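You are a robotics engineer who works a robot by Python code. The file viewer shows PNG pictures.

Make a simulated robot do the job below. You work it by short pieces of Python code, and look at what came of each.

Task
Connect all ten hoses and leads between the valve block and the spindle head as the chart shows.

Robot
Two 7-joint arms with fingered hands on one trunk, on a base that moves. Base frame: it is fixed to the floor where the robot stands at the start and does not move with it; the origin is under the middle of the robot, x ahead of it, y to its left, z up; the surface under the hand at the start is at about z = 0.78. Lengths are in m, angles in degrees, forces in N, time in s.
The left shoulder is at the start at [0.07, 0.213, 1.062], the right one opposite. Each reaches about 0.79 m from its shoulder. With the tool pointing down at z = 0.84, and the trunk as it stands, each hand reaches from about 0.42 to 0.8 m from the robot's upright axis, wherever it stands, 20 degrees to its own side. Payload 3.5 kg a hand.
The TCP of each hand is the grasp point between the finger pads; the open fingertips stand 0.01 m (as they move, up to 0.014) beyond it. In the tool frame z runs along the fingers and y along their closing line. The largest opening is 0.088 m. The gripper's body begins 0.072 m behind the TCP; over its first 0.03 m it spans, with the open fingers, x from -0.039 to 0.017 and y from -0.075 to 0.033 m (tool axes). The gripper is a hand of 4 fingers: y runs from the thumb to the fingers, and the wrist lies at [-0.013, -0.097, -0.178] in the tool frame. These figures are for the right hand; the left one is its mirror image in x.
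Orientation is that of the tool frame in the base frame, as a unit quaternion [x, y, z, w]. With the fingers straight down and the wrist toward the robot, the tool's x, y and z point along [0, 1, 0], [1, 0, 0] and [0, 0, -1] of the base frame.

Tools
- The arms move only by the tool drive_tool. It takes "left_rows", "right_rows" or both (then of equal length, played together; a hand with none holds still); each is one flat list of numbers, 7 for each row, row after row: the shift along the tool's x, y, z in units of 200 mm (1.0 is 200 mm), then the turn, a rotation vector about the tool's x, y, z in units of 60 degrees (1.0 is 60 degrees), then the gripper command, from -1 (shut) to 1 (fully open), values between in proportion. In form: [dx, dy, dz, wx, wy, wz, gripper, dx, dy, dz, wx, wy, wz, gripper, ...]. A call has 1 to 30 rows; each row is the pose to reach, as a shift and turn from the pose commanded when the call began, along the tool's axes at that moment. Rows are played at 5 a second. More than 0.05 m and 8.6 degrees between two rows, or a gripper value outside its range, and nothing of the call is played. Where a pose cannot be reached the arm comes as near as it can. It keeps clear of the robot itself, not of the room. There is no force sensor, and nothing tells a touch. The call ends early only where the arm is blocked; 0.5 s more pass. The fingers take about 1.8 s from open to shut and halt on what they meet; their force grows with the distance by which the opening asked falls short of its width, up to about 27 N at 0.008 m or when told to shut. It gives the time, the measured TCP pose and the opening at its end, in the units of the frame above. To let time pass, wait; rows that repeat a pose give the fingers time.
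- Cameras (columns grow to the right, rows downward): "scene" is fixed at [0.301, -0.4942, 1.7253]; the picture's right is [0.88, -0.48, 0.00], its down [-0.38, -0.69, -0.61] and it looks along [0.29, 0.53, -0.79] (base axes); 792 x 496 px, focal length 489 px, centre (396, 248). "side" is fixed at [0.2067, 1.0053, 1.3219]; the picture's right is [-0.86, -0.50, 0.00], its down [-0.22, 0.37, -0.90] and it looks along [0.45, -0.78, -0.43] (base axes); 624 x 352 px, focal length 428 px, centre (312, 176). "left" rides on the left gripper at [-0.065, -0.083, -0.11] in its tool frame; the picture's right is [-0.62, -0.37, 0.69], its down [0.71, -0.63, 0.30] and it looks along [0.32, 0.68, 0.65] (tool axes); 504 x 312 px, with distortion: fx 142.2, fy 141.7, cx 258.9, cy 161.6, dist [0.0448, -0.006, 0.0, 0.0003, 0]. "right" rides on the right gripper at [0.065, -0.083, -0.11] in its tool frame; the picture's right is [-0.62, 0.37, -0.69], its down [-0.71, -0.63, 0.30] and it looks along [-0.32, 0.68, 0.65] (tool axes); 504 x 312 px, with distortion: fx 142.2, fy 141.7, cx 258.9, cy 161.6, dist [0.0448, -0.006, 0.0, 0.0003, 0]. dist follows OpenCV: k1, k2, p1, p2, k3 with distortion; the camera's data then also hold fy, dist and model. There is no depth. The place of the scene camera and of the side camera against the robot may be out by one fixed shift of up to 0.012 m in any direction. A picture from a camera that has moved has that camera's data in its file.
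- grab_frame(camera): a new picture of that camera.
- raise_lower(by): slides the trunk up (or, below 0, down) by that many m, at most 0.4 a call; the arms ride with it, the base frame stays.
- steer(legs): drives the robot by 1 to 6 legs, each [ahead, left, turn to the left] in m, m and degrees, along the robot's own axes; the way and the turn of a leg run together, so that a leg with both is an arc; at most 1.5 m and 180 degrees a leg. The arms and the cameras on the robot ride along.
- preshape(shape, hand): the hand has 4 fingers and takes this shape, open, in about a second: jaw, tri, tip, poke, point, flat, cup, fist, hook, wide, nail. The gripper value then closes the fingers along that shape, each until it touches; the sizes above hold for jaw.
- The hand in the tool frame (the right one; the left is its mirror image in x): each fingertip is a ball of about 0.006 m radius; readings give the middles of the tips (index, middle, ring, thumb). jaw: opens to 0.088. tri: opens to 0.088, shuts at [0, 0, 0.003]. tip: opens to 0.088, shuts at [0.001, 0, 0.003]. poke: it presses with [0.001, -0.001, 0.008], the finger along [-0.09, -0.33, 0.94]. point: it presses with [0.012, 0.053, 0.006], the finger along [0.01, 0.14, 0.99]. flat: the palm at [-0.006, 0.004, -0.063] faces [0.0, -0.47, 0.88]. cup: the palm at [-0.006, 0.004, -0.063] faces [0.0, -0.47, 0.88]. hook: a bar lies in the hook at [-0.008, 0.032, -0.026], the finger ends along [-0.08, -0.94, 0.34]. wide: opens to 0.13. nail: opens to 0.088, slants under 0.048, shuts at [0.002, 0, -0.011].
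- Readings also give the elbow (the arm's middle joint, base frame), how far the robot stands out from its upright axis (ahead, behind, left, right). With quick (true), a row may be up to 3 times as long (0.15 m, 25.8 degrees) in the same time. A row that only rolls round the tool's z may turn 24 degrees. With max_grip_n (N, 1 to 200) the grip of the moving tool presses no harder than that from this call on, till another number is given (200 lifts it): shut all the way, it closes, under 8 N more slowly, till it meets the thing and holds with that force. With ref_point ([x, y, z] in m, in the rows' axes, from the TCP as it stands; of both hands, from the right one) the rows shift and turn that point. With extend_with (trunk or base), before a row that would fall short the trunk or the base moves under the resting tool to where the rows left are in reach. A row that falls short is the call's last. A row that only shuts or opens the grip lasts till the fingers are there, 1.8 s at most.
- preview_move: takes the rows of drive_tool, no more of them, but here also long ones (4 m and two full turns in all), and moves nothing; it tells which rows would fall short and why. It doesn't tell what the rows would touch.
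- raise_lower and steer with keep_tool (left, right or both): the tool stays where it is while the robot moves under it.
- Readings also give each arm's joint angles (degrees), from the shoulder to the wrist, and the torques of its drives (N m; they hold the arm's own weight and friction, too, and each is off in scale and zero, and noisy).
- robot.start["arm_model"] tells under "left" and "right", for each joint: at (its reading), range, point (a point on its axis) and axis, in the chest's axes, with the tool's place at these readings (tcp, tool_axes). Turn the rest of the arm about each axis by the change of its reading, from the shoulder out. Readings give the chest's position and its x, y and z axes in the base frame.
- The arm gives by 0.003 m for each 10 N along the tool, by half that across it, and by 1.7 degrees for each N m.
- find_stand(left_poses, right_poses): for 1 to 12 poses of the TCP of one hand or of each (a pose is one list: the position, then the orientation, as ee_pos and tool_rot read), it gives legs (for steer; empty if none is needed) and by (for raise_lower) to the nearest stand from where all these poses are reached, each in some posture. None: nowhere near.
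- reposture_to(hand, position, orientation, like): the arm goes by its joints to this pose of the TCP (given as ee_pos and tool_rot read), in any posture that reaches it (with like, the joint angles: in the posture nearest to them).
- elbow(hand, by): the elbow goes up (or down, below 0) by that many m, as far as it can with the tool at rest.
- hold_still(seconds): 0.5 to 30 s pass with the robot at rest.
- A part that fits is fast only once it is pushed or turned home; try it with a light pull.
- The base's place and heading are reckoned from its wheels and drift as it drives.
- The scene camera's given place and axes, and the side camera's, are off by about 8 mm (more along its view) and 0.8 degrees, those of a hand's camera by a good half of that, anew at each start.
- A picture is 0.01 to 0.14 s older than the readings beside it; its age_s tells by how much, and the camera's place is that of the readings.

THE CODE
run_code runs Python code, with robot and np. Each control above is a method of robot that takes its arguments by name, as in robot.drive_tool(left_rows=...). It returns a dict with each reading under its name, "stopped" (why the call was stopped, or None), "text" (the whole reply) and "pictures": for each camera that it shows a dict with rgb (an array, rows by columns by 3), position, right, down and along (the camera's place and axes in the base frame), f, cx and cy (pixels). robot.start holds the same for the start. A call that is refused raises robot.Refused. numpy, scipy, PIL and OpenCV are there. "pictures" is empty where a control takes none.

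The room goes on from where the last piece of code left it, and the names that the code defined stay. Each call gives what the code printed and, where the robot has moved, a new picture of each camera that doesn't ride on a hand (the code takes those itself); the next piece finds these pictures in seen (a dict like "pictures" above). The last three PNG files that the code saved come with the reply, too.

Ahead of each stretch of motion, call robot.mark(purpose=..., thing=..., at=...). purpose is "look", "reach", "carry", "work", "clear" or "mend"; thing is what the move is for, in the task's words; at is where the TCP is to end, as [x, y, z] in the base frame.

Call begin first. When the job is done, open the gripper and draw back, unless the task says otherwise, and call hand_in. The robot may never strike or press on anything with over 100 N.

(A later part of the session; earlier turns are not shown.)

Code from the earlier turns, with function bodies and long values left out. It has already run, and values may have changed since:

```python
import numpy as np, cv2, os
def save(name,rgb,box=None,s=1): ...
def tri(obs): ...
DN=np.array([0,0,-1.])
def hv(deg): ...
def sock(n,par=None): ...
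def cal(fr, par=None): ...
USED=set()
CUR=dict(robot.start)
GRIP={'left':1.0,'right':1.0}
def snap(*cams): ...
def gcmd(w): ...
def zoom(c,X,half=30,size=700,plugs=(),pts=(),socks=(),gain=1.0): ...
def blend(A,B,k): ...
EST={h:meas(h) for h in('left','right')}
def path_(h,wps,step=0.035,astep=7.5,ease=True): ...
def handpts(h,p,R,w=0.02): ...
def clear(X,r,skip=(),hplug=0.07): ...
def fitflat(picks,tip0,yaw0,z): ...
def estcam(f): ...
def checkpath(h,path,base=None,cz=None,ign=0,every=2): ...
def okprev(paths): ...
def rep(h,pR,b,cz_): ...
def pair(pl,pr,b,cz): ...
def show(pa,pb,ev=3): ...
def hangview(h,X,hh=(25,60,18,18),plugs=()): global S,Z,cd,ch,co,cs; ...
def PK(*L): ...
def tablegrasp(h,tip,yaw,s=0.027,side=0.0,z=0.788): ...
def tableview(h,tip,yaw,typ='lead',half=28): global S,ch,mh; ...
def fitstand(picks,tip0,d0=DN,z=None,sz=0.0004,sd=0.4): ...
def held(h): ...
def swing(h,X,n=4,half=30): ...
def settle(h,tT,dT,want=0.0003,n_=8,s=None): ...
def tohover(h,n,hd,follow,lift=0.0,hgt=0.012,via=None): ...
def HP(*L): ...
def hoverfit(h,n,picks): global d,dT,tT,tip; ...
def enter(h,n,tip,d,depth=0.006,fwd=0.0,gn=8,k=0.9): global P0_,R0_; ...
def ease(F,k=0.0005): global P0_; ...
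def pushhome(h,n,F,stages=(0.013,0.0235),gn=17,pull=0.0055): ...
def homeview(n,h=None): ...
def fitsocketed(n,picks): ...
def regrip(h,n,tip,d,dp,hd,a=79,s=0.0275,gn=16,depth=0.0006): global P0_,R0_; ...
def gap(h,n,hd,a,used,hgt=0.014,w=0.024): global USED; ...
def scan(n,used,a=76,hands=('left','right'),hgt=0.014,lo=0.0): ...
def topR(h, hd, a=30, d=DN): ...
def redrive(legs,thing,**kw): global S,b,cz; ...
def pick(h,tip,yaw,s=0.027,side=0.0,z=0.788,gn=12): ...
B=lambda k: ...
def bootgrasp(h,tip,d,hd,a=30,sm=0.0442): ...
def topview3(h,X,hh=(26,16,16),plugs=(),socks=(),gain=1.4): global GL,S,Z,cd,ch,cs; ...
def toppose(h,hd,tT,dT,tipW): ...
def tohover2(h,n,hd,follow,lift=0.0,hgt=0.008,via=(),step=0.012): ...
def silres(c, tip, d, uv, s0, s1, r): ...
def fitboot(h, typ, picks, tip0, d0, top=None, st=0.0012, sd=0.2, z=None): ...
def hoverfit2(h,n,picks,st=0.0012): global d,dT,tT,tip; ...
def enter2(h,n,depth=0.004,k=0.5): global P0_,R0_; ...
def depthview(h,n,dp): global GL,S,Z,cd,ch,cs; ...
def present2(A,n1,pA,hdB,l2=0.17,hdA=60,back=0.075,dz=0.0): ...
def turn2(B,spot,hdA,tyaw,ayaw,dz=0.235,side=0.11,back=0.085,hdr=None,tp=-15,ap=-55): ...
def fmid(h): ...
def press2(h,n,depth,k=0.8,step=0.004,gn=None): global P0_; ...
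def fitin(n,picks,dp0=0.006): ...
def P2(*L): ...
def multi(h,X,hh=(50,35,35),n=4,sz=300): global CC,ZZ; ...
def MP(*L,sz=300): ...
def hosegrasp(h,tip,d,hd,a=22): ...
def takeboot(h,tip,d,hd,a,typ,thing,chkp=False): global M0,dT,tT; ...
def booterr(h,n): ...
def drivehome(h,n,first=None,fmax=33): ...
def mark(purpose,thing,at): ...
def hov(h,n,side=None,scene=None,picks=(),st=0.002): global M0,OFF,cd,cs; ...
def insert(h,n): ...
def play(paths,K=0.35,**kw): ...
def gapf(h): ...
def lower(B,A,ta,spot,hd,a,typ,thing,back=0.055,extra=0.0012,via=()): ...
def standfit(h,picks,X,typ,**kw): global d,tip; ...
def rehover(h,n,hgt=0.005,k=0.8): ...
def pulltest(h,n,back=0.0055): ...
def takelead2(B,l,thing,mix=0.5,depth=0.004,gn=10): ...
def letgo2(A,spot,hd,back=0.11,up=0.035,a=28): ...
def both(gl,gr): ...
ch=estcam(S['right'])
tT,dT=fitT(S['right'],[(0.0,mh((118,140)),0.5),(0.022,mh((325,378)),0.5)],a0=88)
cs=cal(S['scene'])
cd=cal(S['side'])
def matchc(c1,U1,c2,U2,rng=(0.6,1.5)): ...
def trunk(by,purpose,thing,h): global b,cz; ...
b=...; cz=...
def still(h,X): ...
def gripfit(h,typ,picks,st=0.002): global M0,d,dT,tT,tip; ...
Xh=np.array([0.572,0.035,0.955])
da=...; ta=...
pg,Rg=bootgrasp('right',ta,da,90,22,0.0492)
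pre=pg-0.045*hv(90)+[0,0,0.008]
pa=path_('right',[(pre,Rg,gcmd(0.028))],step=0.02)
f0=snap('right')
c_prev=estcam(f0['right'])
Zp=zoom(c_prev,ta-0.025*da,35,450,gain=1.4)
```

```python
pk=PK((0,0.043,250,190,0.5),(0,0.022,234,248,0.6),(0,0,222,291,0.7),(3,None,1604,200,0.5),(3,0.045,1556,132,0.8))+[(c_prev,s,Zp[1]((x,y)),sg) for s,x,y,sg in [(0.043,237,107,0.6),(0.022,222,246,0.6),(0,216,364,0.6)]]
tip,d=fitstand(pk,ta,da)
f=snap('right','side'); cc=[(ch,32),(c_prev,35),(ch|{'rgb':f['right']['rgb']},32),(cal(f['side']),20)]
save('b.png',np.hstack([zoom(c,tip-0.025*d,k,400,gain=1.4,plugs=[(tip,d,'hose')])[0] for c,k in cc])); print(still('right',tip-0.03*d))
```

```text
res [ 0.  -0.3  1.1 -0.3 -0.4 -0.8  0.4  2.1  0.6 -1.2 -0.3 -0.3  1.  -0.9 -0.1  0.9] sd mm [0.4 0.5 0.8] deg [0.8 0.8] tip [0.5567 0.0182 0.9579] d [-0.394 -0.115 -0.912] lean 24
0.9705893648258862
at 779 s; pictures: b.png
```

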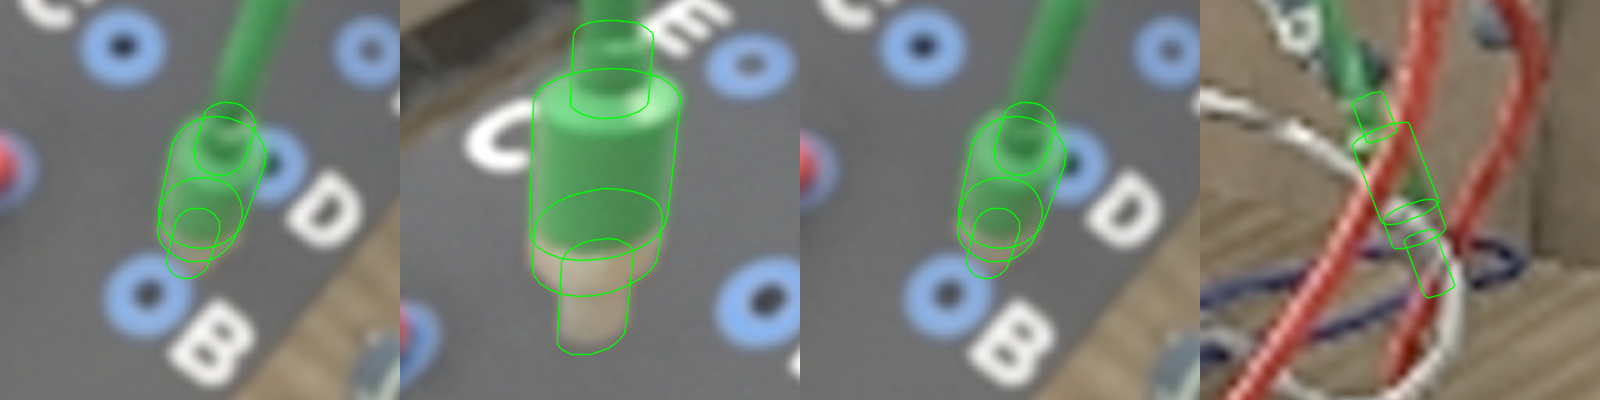

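```python
takeboot('right',tip+[0.0003,0.0005,-0.001],d,90,22,'hose','green hose plug for socket C',chkp=True); print(gapf('right'))
```

```text
L m17 e0.000 R m31 e0.000 gap 0.043 palm1/cam
right at [0.5792 0.0243 1.0076] err mm [0.7 0.4 0.8] deg [-0.3  0.   0.2] open 0.0199 q [128  23  59 106  51 -17   3] t 780.2
right open 0.0023 tips [[0.0066, 0.0085, 0.004], [0.0, -0.0073, 0.0019]] t 781.9
[[0.0066, 0.0085, 0.004], [-0.0077, 0.0051, 0.0023], [-0.0209, -0.0064, -0.052], [0.0, -0.0073, 0.0019]]
loc right ['6', 'B', 'C', 'E'] shift mm [ 0.3 -0.3 -0.9] deg [-0.05  0.01  0.03] rms px 0.09
14.1
at 782 s; pictures: scene, side, a.png
```

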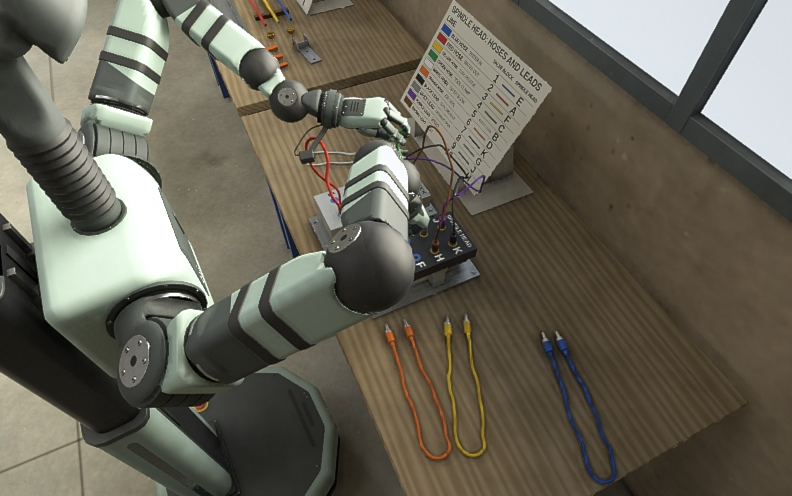

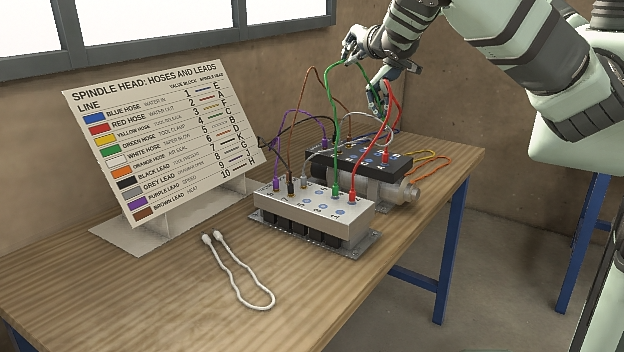

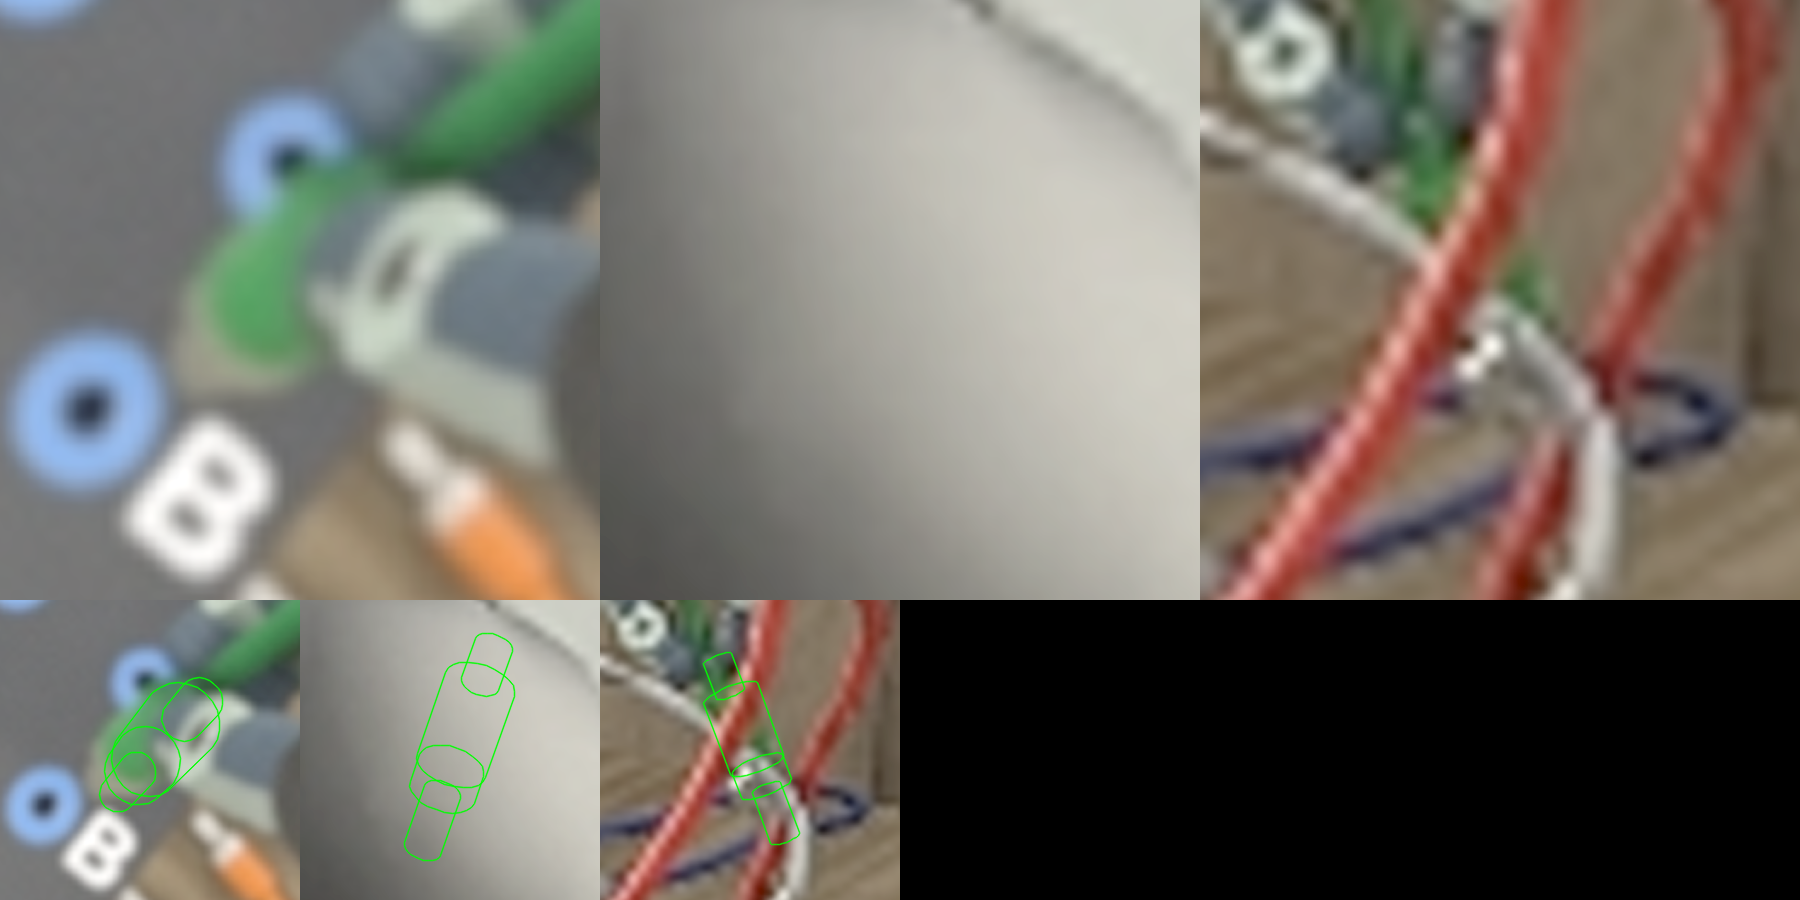

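```python
gripfit('right','hose',[(0,'s',232,232,0.5),(0,'s',285,180,0.5),(0,0.022,274,294,0.6),(0,0.015,246,324,0.7),(2,None,1512,360,0.6),(2,0.048,1432,130,1.0)])
p,R=EST['right']; pH_,RH_=toppose('right',91,tT,dT,sock('C')+[0,0,0.008]); print(pH_-p,rep('right',(pH_,RH_),b,cz))
fol=np.array([0.0,0.035,-0.04]); pl=EST['left'][0]+fol
print(pl,np.linalg.norm(pl-sock('4')-[0,0,0.04]),np.linalg.norm(pl-sock('C')-[0,0,0.04]),np.linalg.norm(EST['left'][0]-p),pair((pl,EST['left'][1]),(pH_,RH_),b,cz)[0])
```

```text
res [ 0.6  0.6  0.5  0.   0.1  0.2 -0.2  0.4  0.1 -0.6 -0.2  0.3  0.9] sd mm [1.1 1.1 1.7] deg [3.  2.1] d [-0.423 -0.026 -0.906]
tipT [-13.7  -1.   51.2] [-0.29 -0.03  0.96]
[ 0.0116  0.0443 -0.0488] m24 0.004 th1/A
[0.6425 0.1385 1.1064] 0.22861167333915666 0.1904947221816494 0.1733932508802636 L m15 e0.000 R m24 e0.000 gap 0.035 cam/cam
at 782 s; pictures: none, as the robot has not moved
```

```python
RL=EST['left'][1]
for fol in ([0,0.025,-0.055],[0.01,0.025,-0.06],[-0.01,0.035,-0.055],[0.0,0.04,-0.06],[0.015,0.035,-0.07]):
    pl=EST['left'][0]+fol
    print(fol,'%.3f %.3f'%(np.linalg.norm(pl-sock('4')-[0,0,0.04]),np.linalg.norm(pl-sock('C')-[0,0,0.04])),pair((pl,RL),(pH_,RH_),b,cz)[0],rep('left',(pl,RL),b,cz))
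X_,r_=handpts('left',*EST['left']); print(X_[-2:].round(3)); X_,r_=handpts('right',pH_,RH_); print(X_[-2:].round(3))
```

```text
[0, 0.025, -0.055] 0.220 0.174 L m15 e0.000 R m24 e0.000 gap 0.024 cam/cam m15 0.130 th/G
[0.01, 0.025, -0.06] 0.217 0.172 L m17 e0.000 R m24 e0.000 gap 0.022 cam/cam m17 0.124 th/G
[-0.01, 0.035, -0.055] 0.214 0.175 L m13 e0.000 R m24 e0.000 gap 0.036 cam/cam m13 0.138 idx/G
[0.0, 0.04, -0.06] 0.209 0.175 L m15 e0.000 R m24 e0.000 gap 0.038 cam/cam m15 0.133 idx/G
[0.015, 0.035, -0.07] 0.206 0.170 L m18 e0.000 R m24 e0.000 gap 0.033 cam/cam m18 0.120 idx/G
[[0.497 0.149 1.164]
 [0.48  0.137 1.147]]
[[0.505 0.074 1.085]
 [0.494 0.098 1.089]]
at 782 s; pictures: none, as the robot has not moved
```

```python
print(tri([(cs,np.array([311,140.])),(cd,np.array([387,80.]))]) if False else '')
tohover2('right','C',91,np.array([-0.003,0.04,-0.058]),lift=0.0)
```

```text
right at [0.5907 0.069  0.9581] err mm [0.3 1.  0.6] deg [0.2 0.1 0. ] open 0.0028 q [122  17  57 119  46  24  11] t 784.0
left at [0.6393 0.1437 1.0899] err mm [-0.1  0.2  1.5] deg [-0.1  0.1  0.1] open 0.0 q [130  47  41 130 -10  36 -91] t 784.0
loc right ['3', '5', '6', 'B', 'D'] shift mm [-0.2  0.7 -0.2] deg [ 0.03 -0.   -0.02] rms px 0.14
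[[0.0066, 0.0085, 0.004], [-0.0073, 0.0056, 0.0029], [-0.0205, -0.005, -0.0506], [0.0, -0.0073, 0.0019]]
at 784 s; pictures: scene, side, a.png
```

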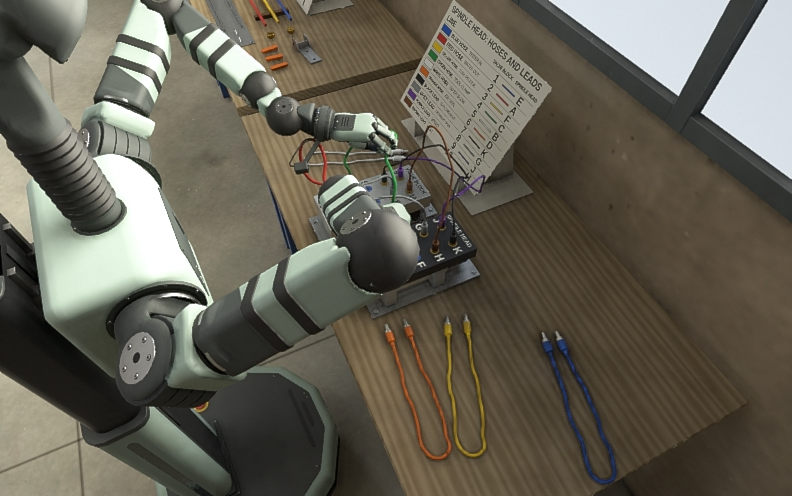

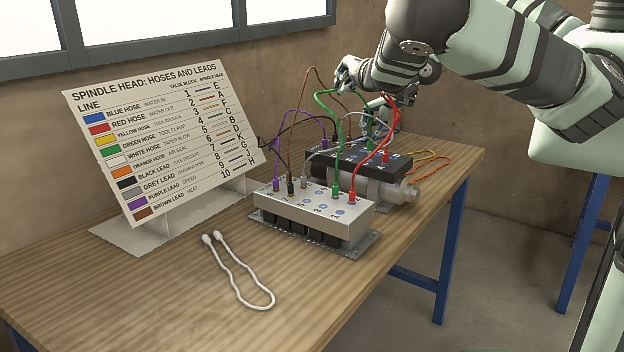

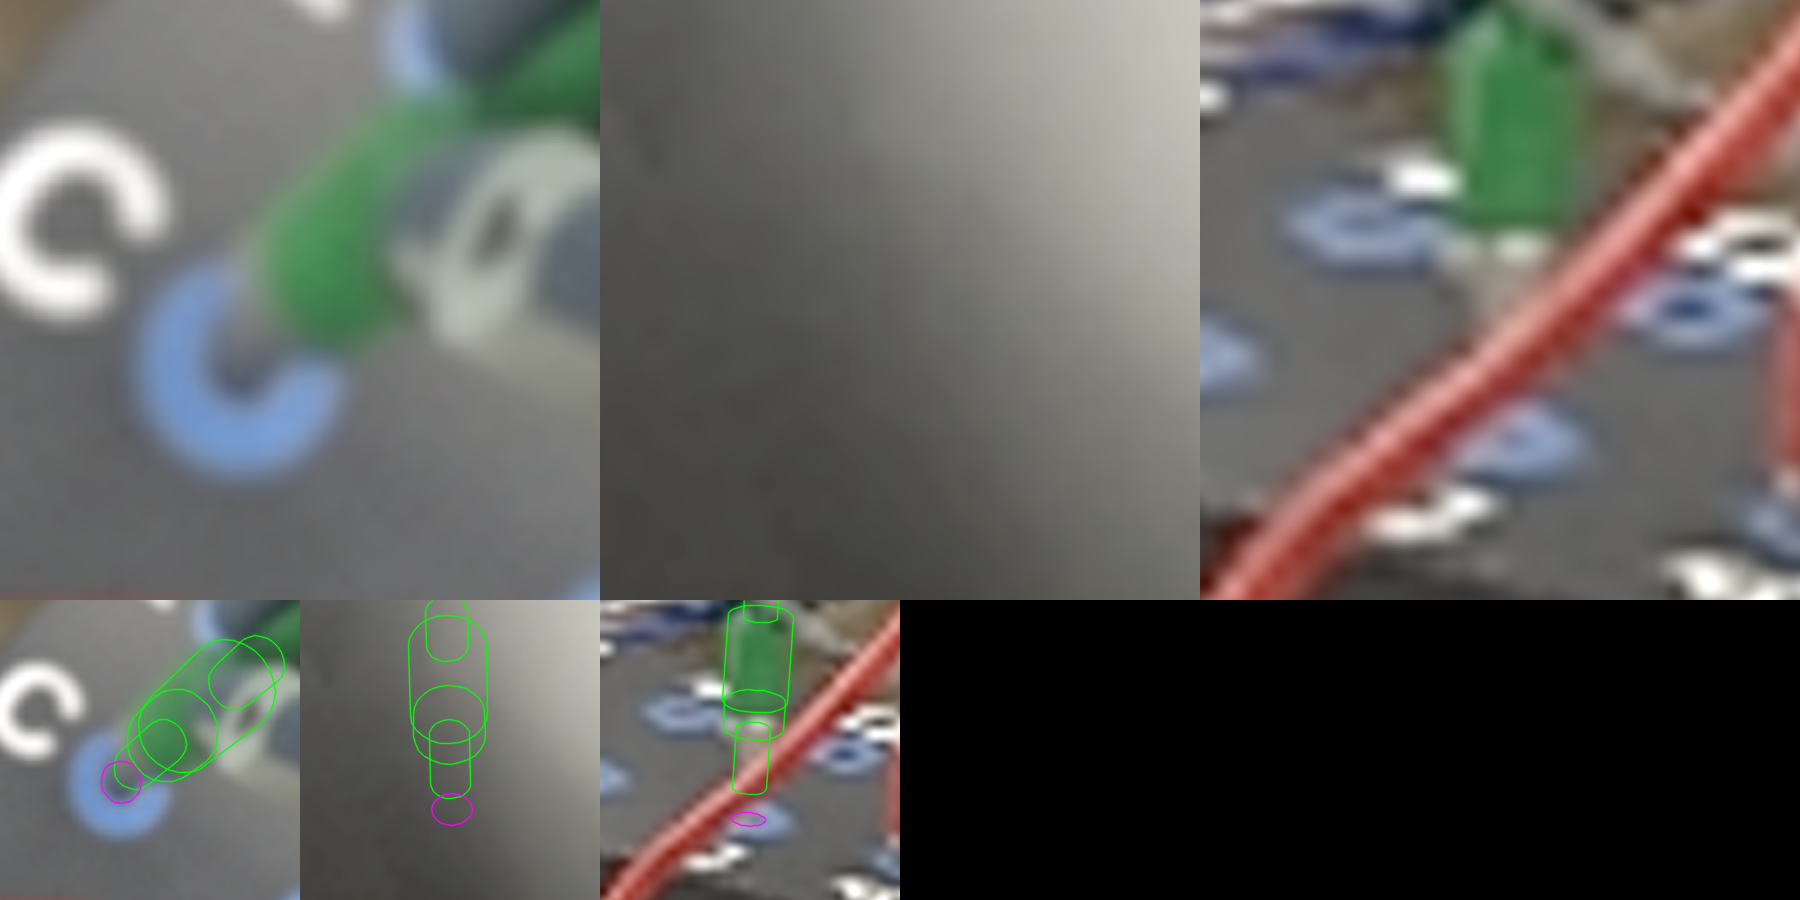

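```python
hov('right','C',side=(1514,440),picks=[(0,'s',278,205,0.5),(0,'s',380,112,0.5),(0,0.022,334,275,0.6),(0,0,262,335,1.0),(2,None,1516,90,0.4),(2,0.022,1511,214,0.4),(2,None,1505,285,0.5)])
insert('right','C')
```

```text
res [ 0.5 -0.1 -1.2  0.   0.1 -0.5  1.5 -2.1 -0.6  0.  -1.5  1.1  1.2 -1.1] sd mm [1.  0.9 0.9] deg [2.2 1.5] d [-0.01   0.009 -1.   ]
offset mm [0.3 1.2 5.7] tipT [-14.2  -0.7  53.5] dT [-0.28 -0.04  0.96]
right at [0.589  0.0676 0.9457] err mm [-0.6 -0.4 -0.1] deg [ 0.1 -0.2  0. ] open 0.0029 q [121  17  56 120  45  27  11] t 785.4
force [-1.4 -1.1 -1.6] [[6.6, 8.5, 4.0], [-7.3, 5.6, 2.9], [0.0, -7.3, 1.9]]
loc right ['5', '6', 'B', 'D'] shift mm [0.4 0.2 0.7] deg [ 0.02 -0.03 -0.03] rms px 0.04
[-0.8246 -0.6757 -6.657 ]
cmd 18 force [ -1.   -0.8 -10.3] depth [-1.   0.1 12.7] open 0.0035 [[6.6, 8.5, 4.0], [-7.3, 5.6, 2.9], [-0.5, -6.2, 2.8]] t 786.5
   boot off / tip depth mm [  2.    0.1 -13.8]
cmd 26 force [ -2.1  -0.7 -14.1] depth [-1.7  0.5 18.6] open 0.004 [[8.3, 7.7, 2.8], [-6.6, 6.0, 1.7], [0.8, -6.5, 1.8]] t 787.4
   boot off / tip depth mm [  0.8   0.5 -18.2]
cmd 33 force [ -4.9  -1.8 -23.1] depth [-2.3 -0.7 20. ] open 0.0025 [[7.1, 4.4, 2.4], [-8.5, 4.2, 1.5], [0.7, -7.4, 3.3]] t 788.3
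   boot off / tip depth mm [ -0.9   0.6 -20.5]
cmd 40 force [ -0.4  -1.3 -28.6] depth [-0.1 -1.  23. ] open 0.0038 [[7.4, 7.1, 3.2], [-7.8, 0.3, -2.3], [1.7, -3.7, 1.3]] t 789.2
   boot off / tip depth mm [ -1.    0.7 -21.6]
bottomed
at 789 s; pictures: scene, side, c.png, a.png
```

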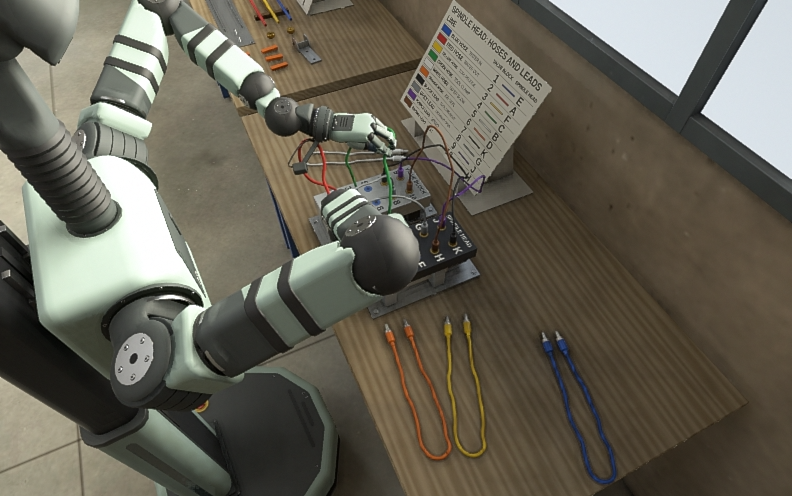

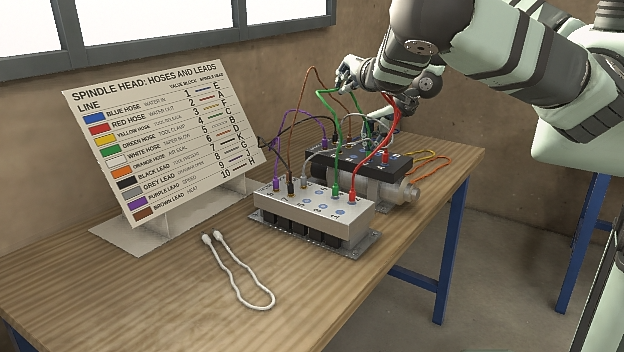

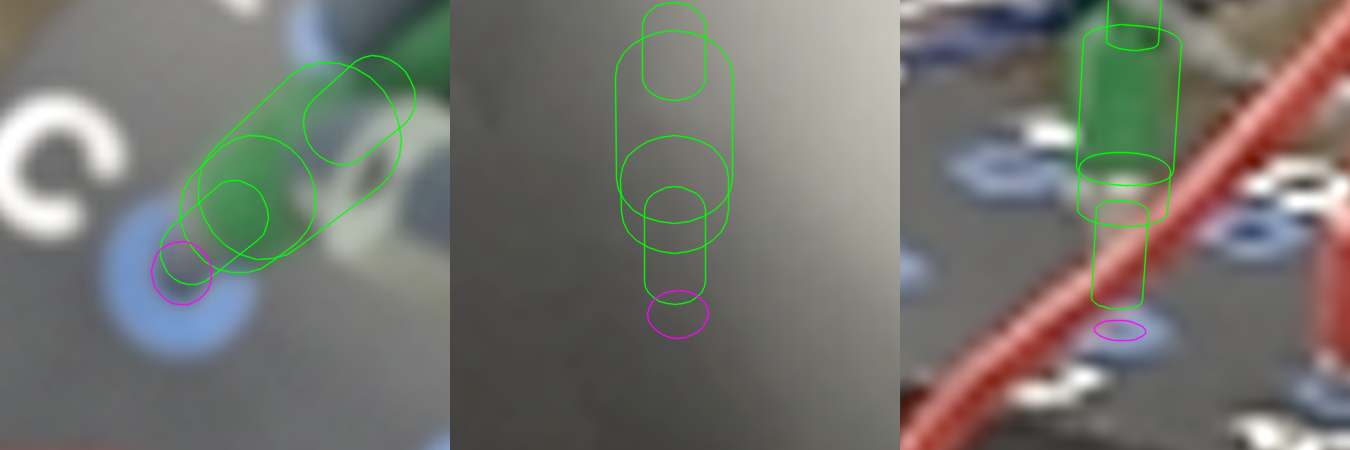

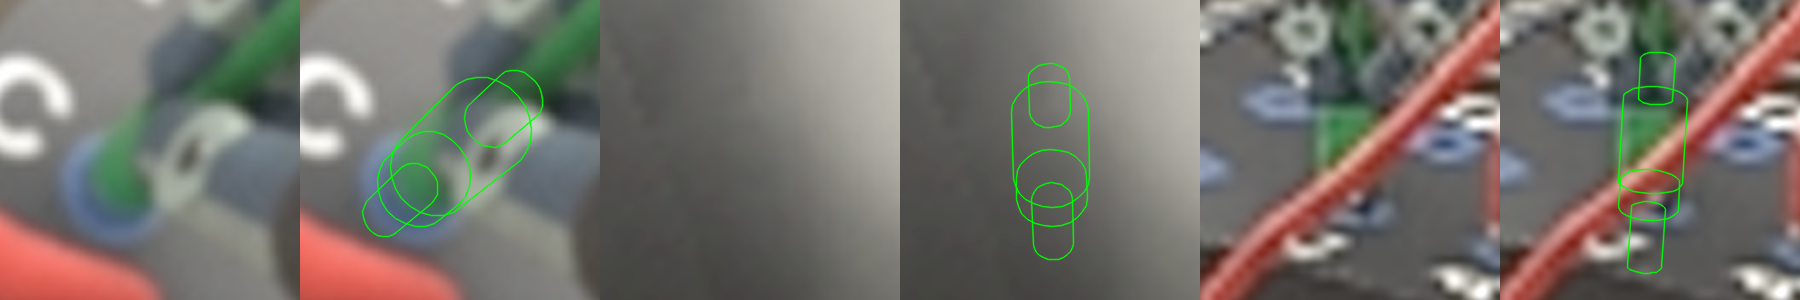

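```python
pulltest('right','C',back=0.008)
```

```text
cmd 14 force [-1.4 -1.4  3.4] depth [ 0.2  0.5 13.4] open 0.0027 [[8.5, 7.9, 3.9], [-7.8, 4.4, 2.7], [0.1, -6.9, 2.2]] t 791.2
[ -1.5926  -0.7555 -13.8912]
at 791 s; pictures: scene, side, a.png
```

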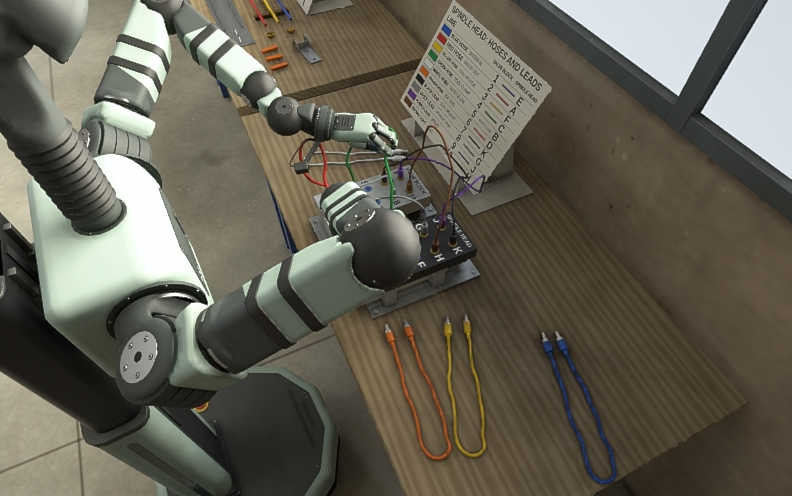

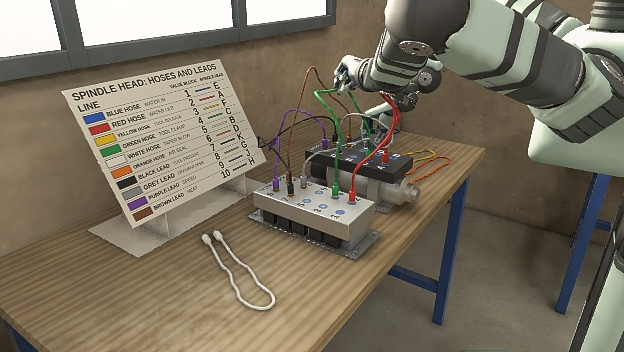

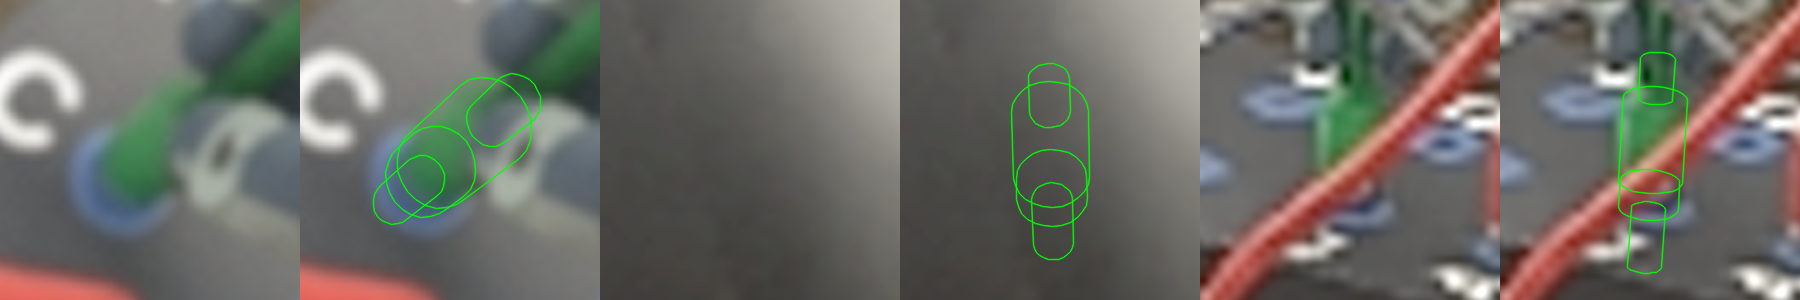

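```python
USED.add('C')
S=snap('scene','side'); cs=cal(S['scene']); cd=cal(S['side'])
z1=zoom(cd,np.array([0.55,-0.1,0.79]),40,700,gain=1.3); z2=zoom(cs,np.array([0.59,-0.09,0.79]),70,700,gain=1.3); save('a.png',np.hstack([z1[0],z2[0]]))
```

```text
at 791 s; pictures: a.png
```

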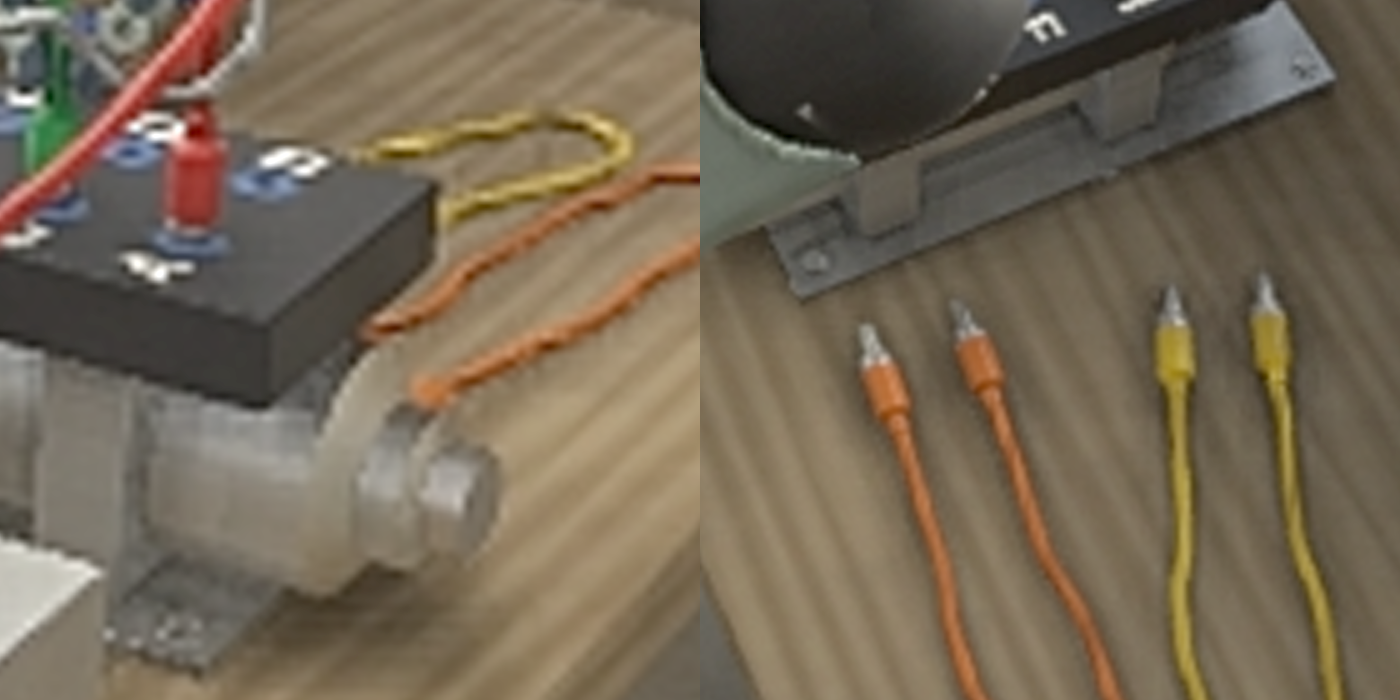

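```python
PL={}
for nm,t_,b_,g_ in [('O1',(866,323),(890,410),(0.526,-0.04)),('O2',(955,300),(988,388),(0.567,-0.048)),('Y1',(1172,284),(1177,376),(0.651,-0.085)),('Y2',(1264,273),(1274,366),(0.69,-0.1))]:
    PL[nm]=fitflat(P2((1,0,*t_,0.6),(1,0.043,*b_,0.5)),np.r_[g_,0.7885],75,0.7885)
for nm,(t_,y_) in PL.items():
    pg,Rg=tablegrasp('right',t_,y_,0.0325,0,0.7862); X_,r_=handpts('right',pg,Rg,0.024)
    print(nm,pg.round(3),rep('right',(pg,Rg),b,cz),[(round(c[0],3),)+c[1:] for c in clear(X_,r_) if c[2]!='table'][:4],X_[-1].round(3))
print(Rg.round(2))
```

```text
flat [ 0.5279 -0.0373 75.0292] [-0.  -0.2  0.   0.1]
flat [ 0.5667 -0.0474 78.553 ] [ 0.2  0.6 -0.1 -0.4]
flat [ 0.6528 -0.0871 59.8289] [-0.   0.6  0.  -0.5]
flat [ 0.6906 -0.1026 61.3208] [ 0.   0.9 -0.  -0.7]
O1 [ 0.52  -0.069  0.786] m21 0.013 cam/nose [(np.float64(0.013), 'cam', 'nose'), (np.float64(0.031), 'strut', 'nose'), (np.float64(0.032), 'cam', 'spindle'), (np.float64(0.033), 'palm2', 'spindle')] [0.448 0.022 0.905]
O2 [ 0.56  -0.079  0.786] m27 -0.003 cam/spindle [(np.float64(-0.003), 'cam', 'spindle'), (np.float64(0.006), 'strut', 'spindle'), (np.float64(0.015), 'cam', 'nose'), (np.float64(0.036), 'flange', 'spindle')] [0.484 0.007 0.905]
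Y1 [ 0.636 -0.115  0.786] m30 -0.012 cam/spindle [(np.float64(-0.012), 'cam', 'spindle'), (np.float64(0.011), 'strut', 'spindle'), (np.float64(0.046), 'flange', 'spindle'), (np.float64(0.05), 'cam', 'C')] [ 0.592 -0.009  0.905]
Y2 [ 0.675 -0.131  0.786] m31 -0.009 cam/spindle [(np.float64(-0.009), 'cam', 'spindle'), (np.float64(0.024), 'strut', 'spindle'), (np.float64(0.033), 'cam', 'H'), (np.float64(0.061), 'flange', 'spindle')] [ 0.627 -0.026  0.905]
[[ 0.48  0.88  0.  ]
 [ 0.88 -0.48  0.  ]
 [ 0.    0.   -1.  ]]
at 791 s; pictures: none, as the robot has not moved
```

```python
tipO,yawO=PL['O1']; pg,Rg=tablegrasp('right',tipO,yawO,0.0325,-0.001,0.7862)
spot=np.mean([sock(k) for k in '3456'],0); print(spot)
gl0,gr0=GRIP['left'],GRIP['right']; GRIP['left']=gcmd(0.03); GRIP['right']=gcmd(0.022)
def plan_():
    p,R=EST['right']; p1=p-0.05*hv(91)+[0,0,0.025]; hov_=pg+[0,0,0.045]
    pr=path_('right',[(p1,R,None),(np.array([0.565,-0.06,0.965]),blend((p,R),(p,Rg),0.5)[1],None),(hov_+[0.003,-0.003,0.05],Rg,gcmd(0.0235)),(hov_,Rg,None)],step=0.028,astep=7.5)
    p,R=EST['left']; pw,Rw=bootgrasp('left',spot,DN,-85,22,0.0492); pw=pw-0.14*hv(-85)+[0,0,0.06]
    pl=path_('left',[(p-0.035*R[:,2]+[0,0,0.01],R,None),(p+[0.0,0.06,0.10],R,None),(np.array([0.63,0.34,1.15]),blend((p,R),(p,Rw),0.55)[1],None),(pw,Rw,gcmd(0.028))],step=0.03,astep=7.5)
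    return {'left':pl,'right':pr},hov_
P,hov_=plan_(); checkpath('right',P['right'],ign=3); checkpath('left',P['left']); show(P['left'],P['right'],3); print(okprev(P))
for i in range(0,len(P['left']),2): print(handpts('left',*P['left'][i][:2])[0][-1].round(3),handpts('right',*P['right'][min(i,len(P['right'])-1)][:2])[0][-1].round(3))
GRIP['left'],GRIP['right']=gl0,gr0
save('a.png',np.hstack([zoom(cd,np.array([0.55,0.15,1.05]),70,700,gain=1.3)[0],zoom(cs,np.array([0.55,0.15,1.05]),70,700,gain=1.3)[0]]))
```

```text
[0.6261 0.2527 0.8605]
right rows 12 min margin 9 ikerr 0.000 closest 0.009 ('th1', 'A', 0)
left rows 18 min margin 10 ikerr 0.000 closest 0.125 ('idx', '7', 17)
0 [0.631 0.144 1.097] [0.589 0.059 0.944] d 0.180 L m12 e0.000 R m23 e0.000 gap 0.052 cam/cam
3 [0.628 0.174 1.166] [ 0.585 -0.014  0.964] d 0.279 L m13 e0.000 R m17 e0.000 gap 0.153 cam/cam
6 [0.638 0.246 1.184] [ 0.545 -0.067  0.943] d 0.406 L m19 e0.000 R m8 e0.000 gap 0.250 cam/cam
9 [0.632 0.327 1.159] [ 0.52  -0.071  0.864] d 0.507 L m25 e0.000 R m10 e0.000 gap 0.305 cam/j5
12 [0.624 0.373 1.096] [ 0.519 -0.068  0.831] d 0.525 L m29 e0.000 R m14 e0.000 gap 0.336 cam/j5
15 [0.617 0.392 1.01 ] [ 0.519 -0.068  0.831] d 0.503 L m32 e0.000 R m14 e0.000 gap 0.338 cam/j5
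17 [0.614 0.393 0.975] [ 0.519 -0.068  0.831] d 0.493 L m33 e0.000 R m14 e0.000 gap 0.338 cam/j5
True
[0.469 0.177 1.098] [0.492 0.089 1.075]
[0.457 0.192 1.143] [0.493 0.045 1.093]
[0.476 0.226 1.187] [0.486 0.01  1.094]
[0.475 0.261 1.209] [0.464 0.007 1.067]
[0.478 0.3   1.223] [0.451 0.016 1.012]
[0.488 0.328 1.23 ] [0.448 0.021 0.961]
[0.5   0.349 1.203] [0.448 0.022 0.95 ]
[0.511 0.361 1.162] [0.448 0.022 0.95 ]
[0.522 0.366 1.121] [0.448 0.022 0.95 ]
at 791 s; pictures: scene, side, a.png
```

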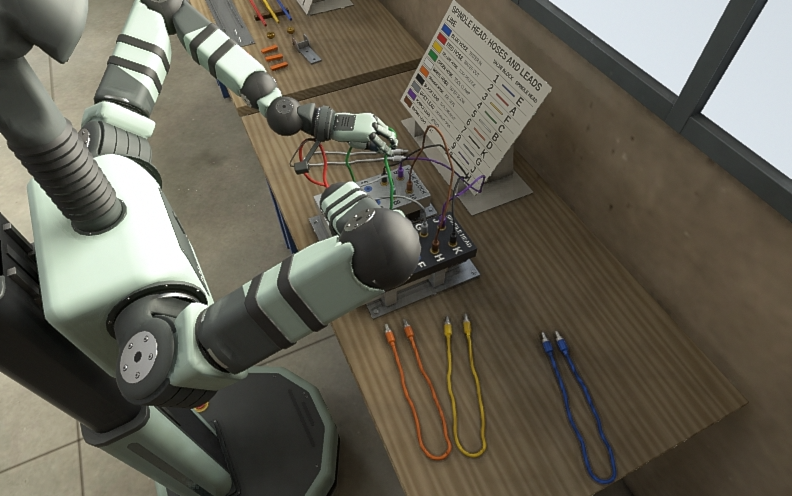

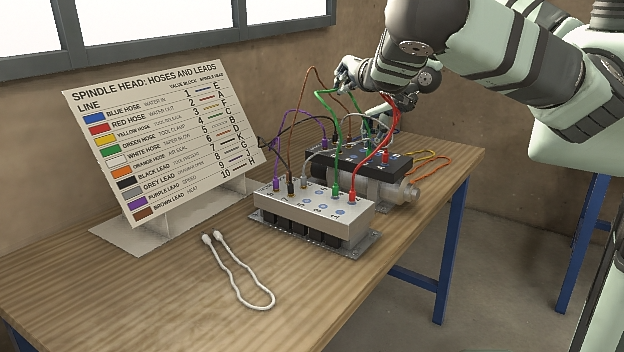

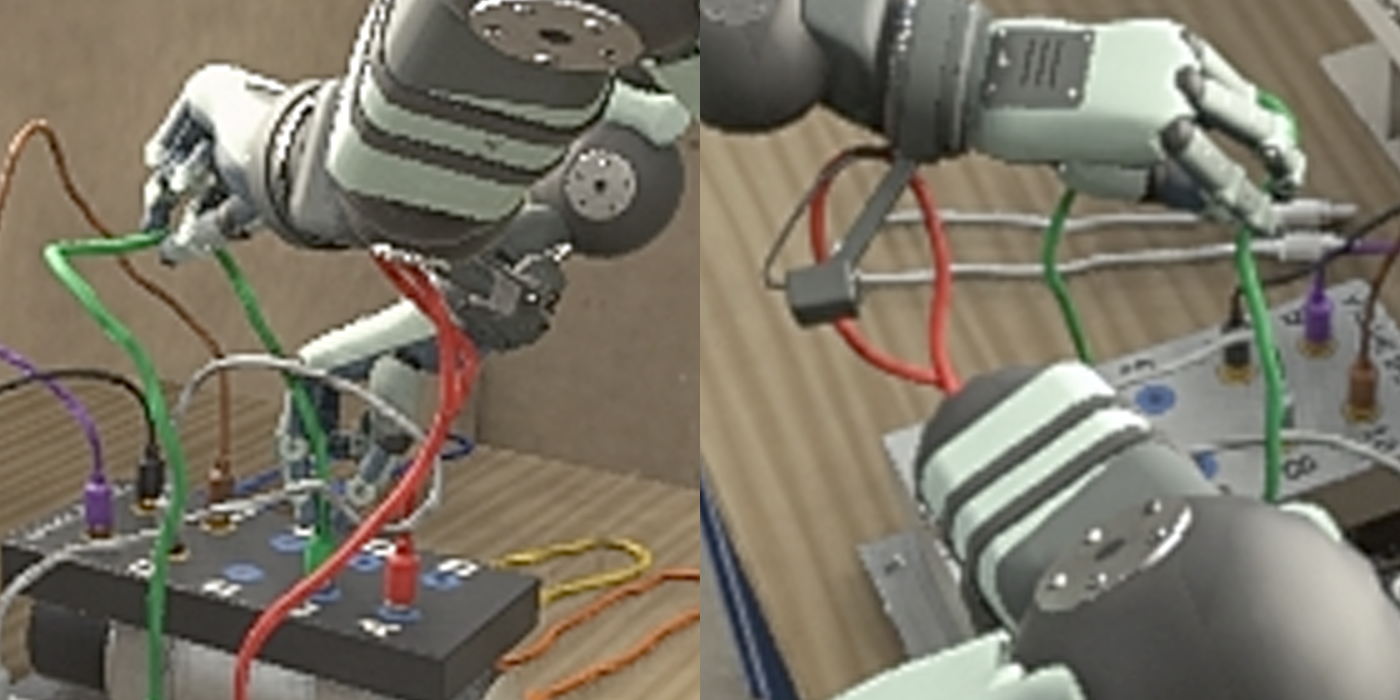

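```python
mark('clear','green hose, plugged in 4 and C',EST['right'][0]); both(gcmd(0.03),gcmd(0.022))
P,hov_=plan_(); mark('reach','orange hose plug',hov_); play(P); tableview('right',tipO,yawO,'hose')
```

```text
0.03 0.0208
STOPPED stopped in row 11 (left hand): the arm was blocked; the commanded pose is now the measured one
SHORT/STOPPED time_s: 795.5
left_ee_pos: [0.6267, 0.2941, 1.15]
left_tool_rot: [0.818, 0.511, 0.144, 0.221]
left_opening: 0.0261
left_shape: tri
left_fingertips: [[-0.008, 0.0194, 0.0039], [0.0073, 0.0201, 0.0037], [0.0215, -0.0062, -0.0471], [0.0086, -0.0089, -0.0023]]
left_joint angles: [152.5, 69.9, 46.4, 124.1, 32.9, 7.4, -60.5]
left_joint torques: [5.63, -9.07, 5.7, -3.42, -1.13, 0.29, 0.03]
left_elbow: [0.2506, 0.5591, 1.2624]
right_ee_pos: [0.5229, -0.0696, 0.898]
right_tool_rot: [0.784, 0.621, 0.01, -
left at [0.6278 0.2936 1.1498] err mm [ 14.  -99.7 174.7] deg [ 16.3 -33.7 -24.1] open 0.0261 q [152  70  46 124  33   7 -60] t 795.5
right at [ 0.5248 -0.0702  0.8962] err mm [ 6.2 -1.8 65. ] deg [ 1.  -0.6  1.6] open 0.0228 q [123  14  44 136  64  32  38] t 795.5
at 797 s; pictures: scene, side, a.png
```

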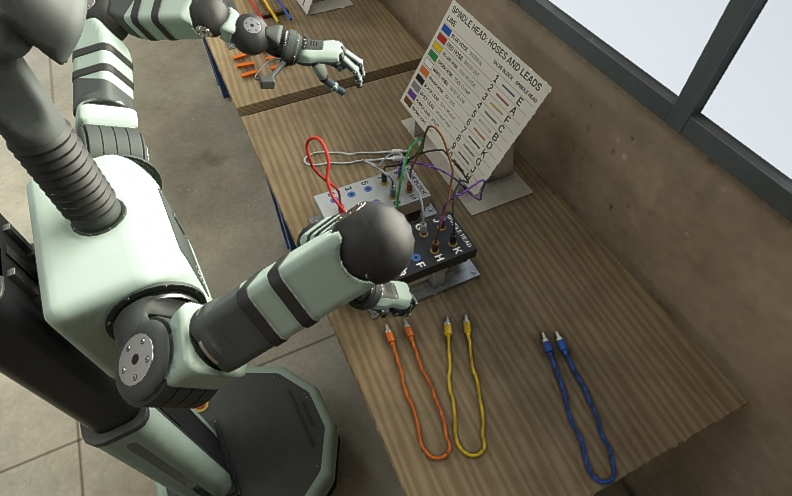

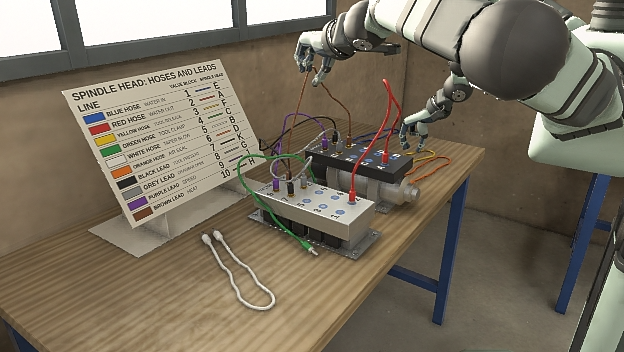

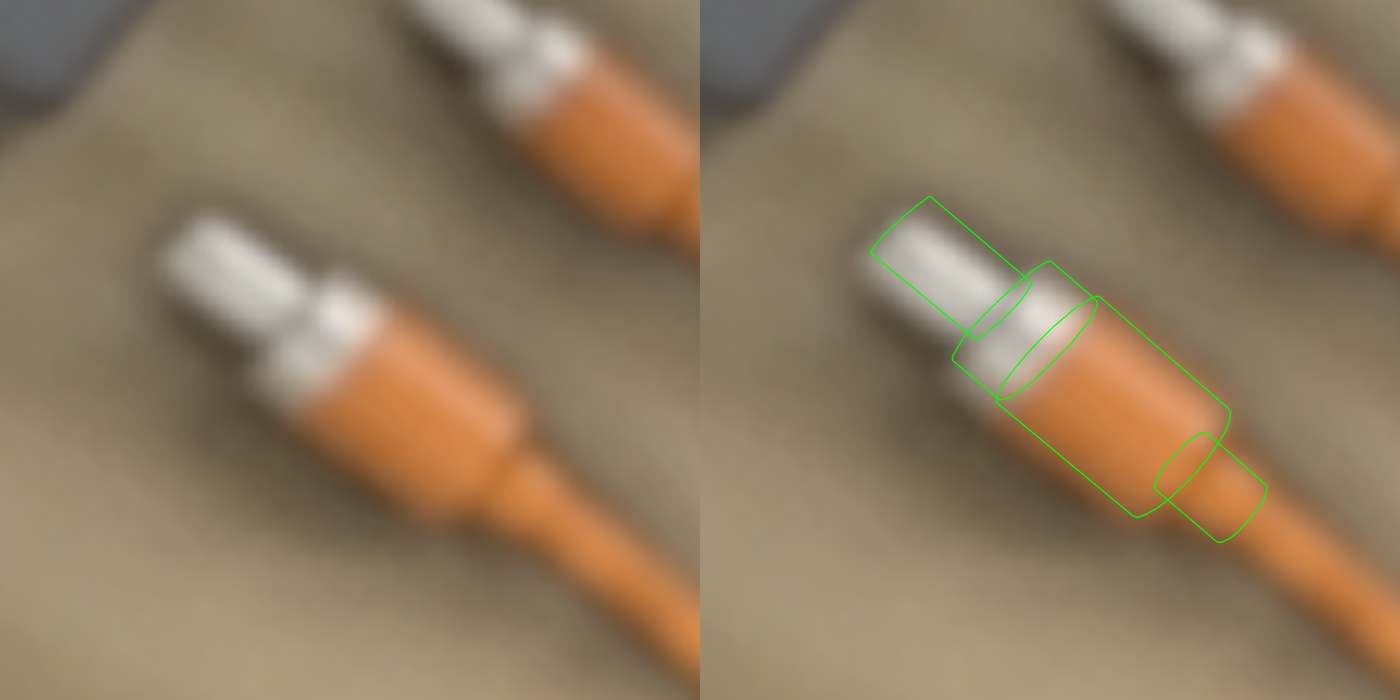

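```python
MEND=True
S=snap(); cs=cal(S['scene']); cd=cal(S['side']); cl=estcam(S['left']); cr=estcam(S['right'])
save('a.png',np.hstack([zoom(cd,np.array([0.68,0.2,0.93]),110,880,gain=1.3)[0],zoom(cs,np.array([0.68,0.2,0.93]),90,880,gain=1.3)[0]]))
save('b.png',cv2.resize(np.vstack([S['left']['rgb'],S['right']['rgb']]),None,fx=2.2,fy=2.2,interpolation=cv2.INTER_CUBIC)); print(CUR['left_fingertips'])
```

```text
[[-0.008, 0.0194, 0.0039], [0.0073, 0.0201, 0.0037], [0.0215, -0.0062, -0.0471], [0.0086, -0.0089, -0.0023]]
at 797 s; pictures: a.png, b.png
```

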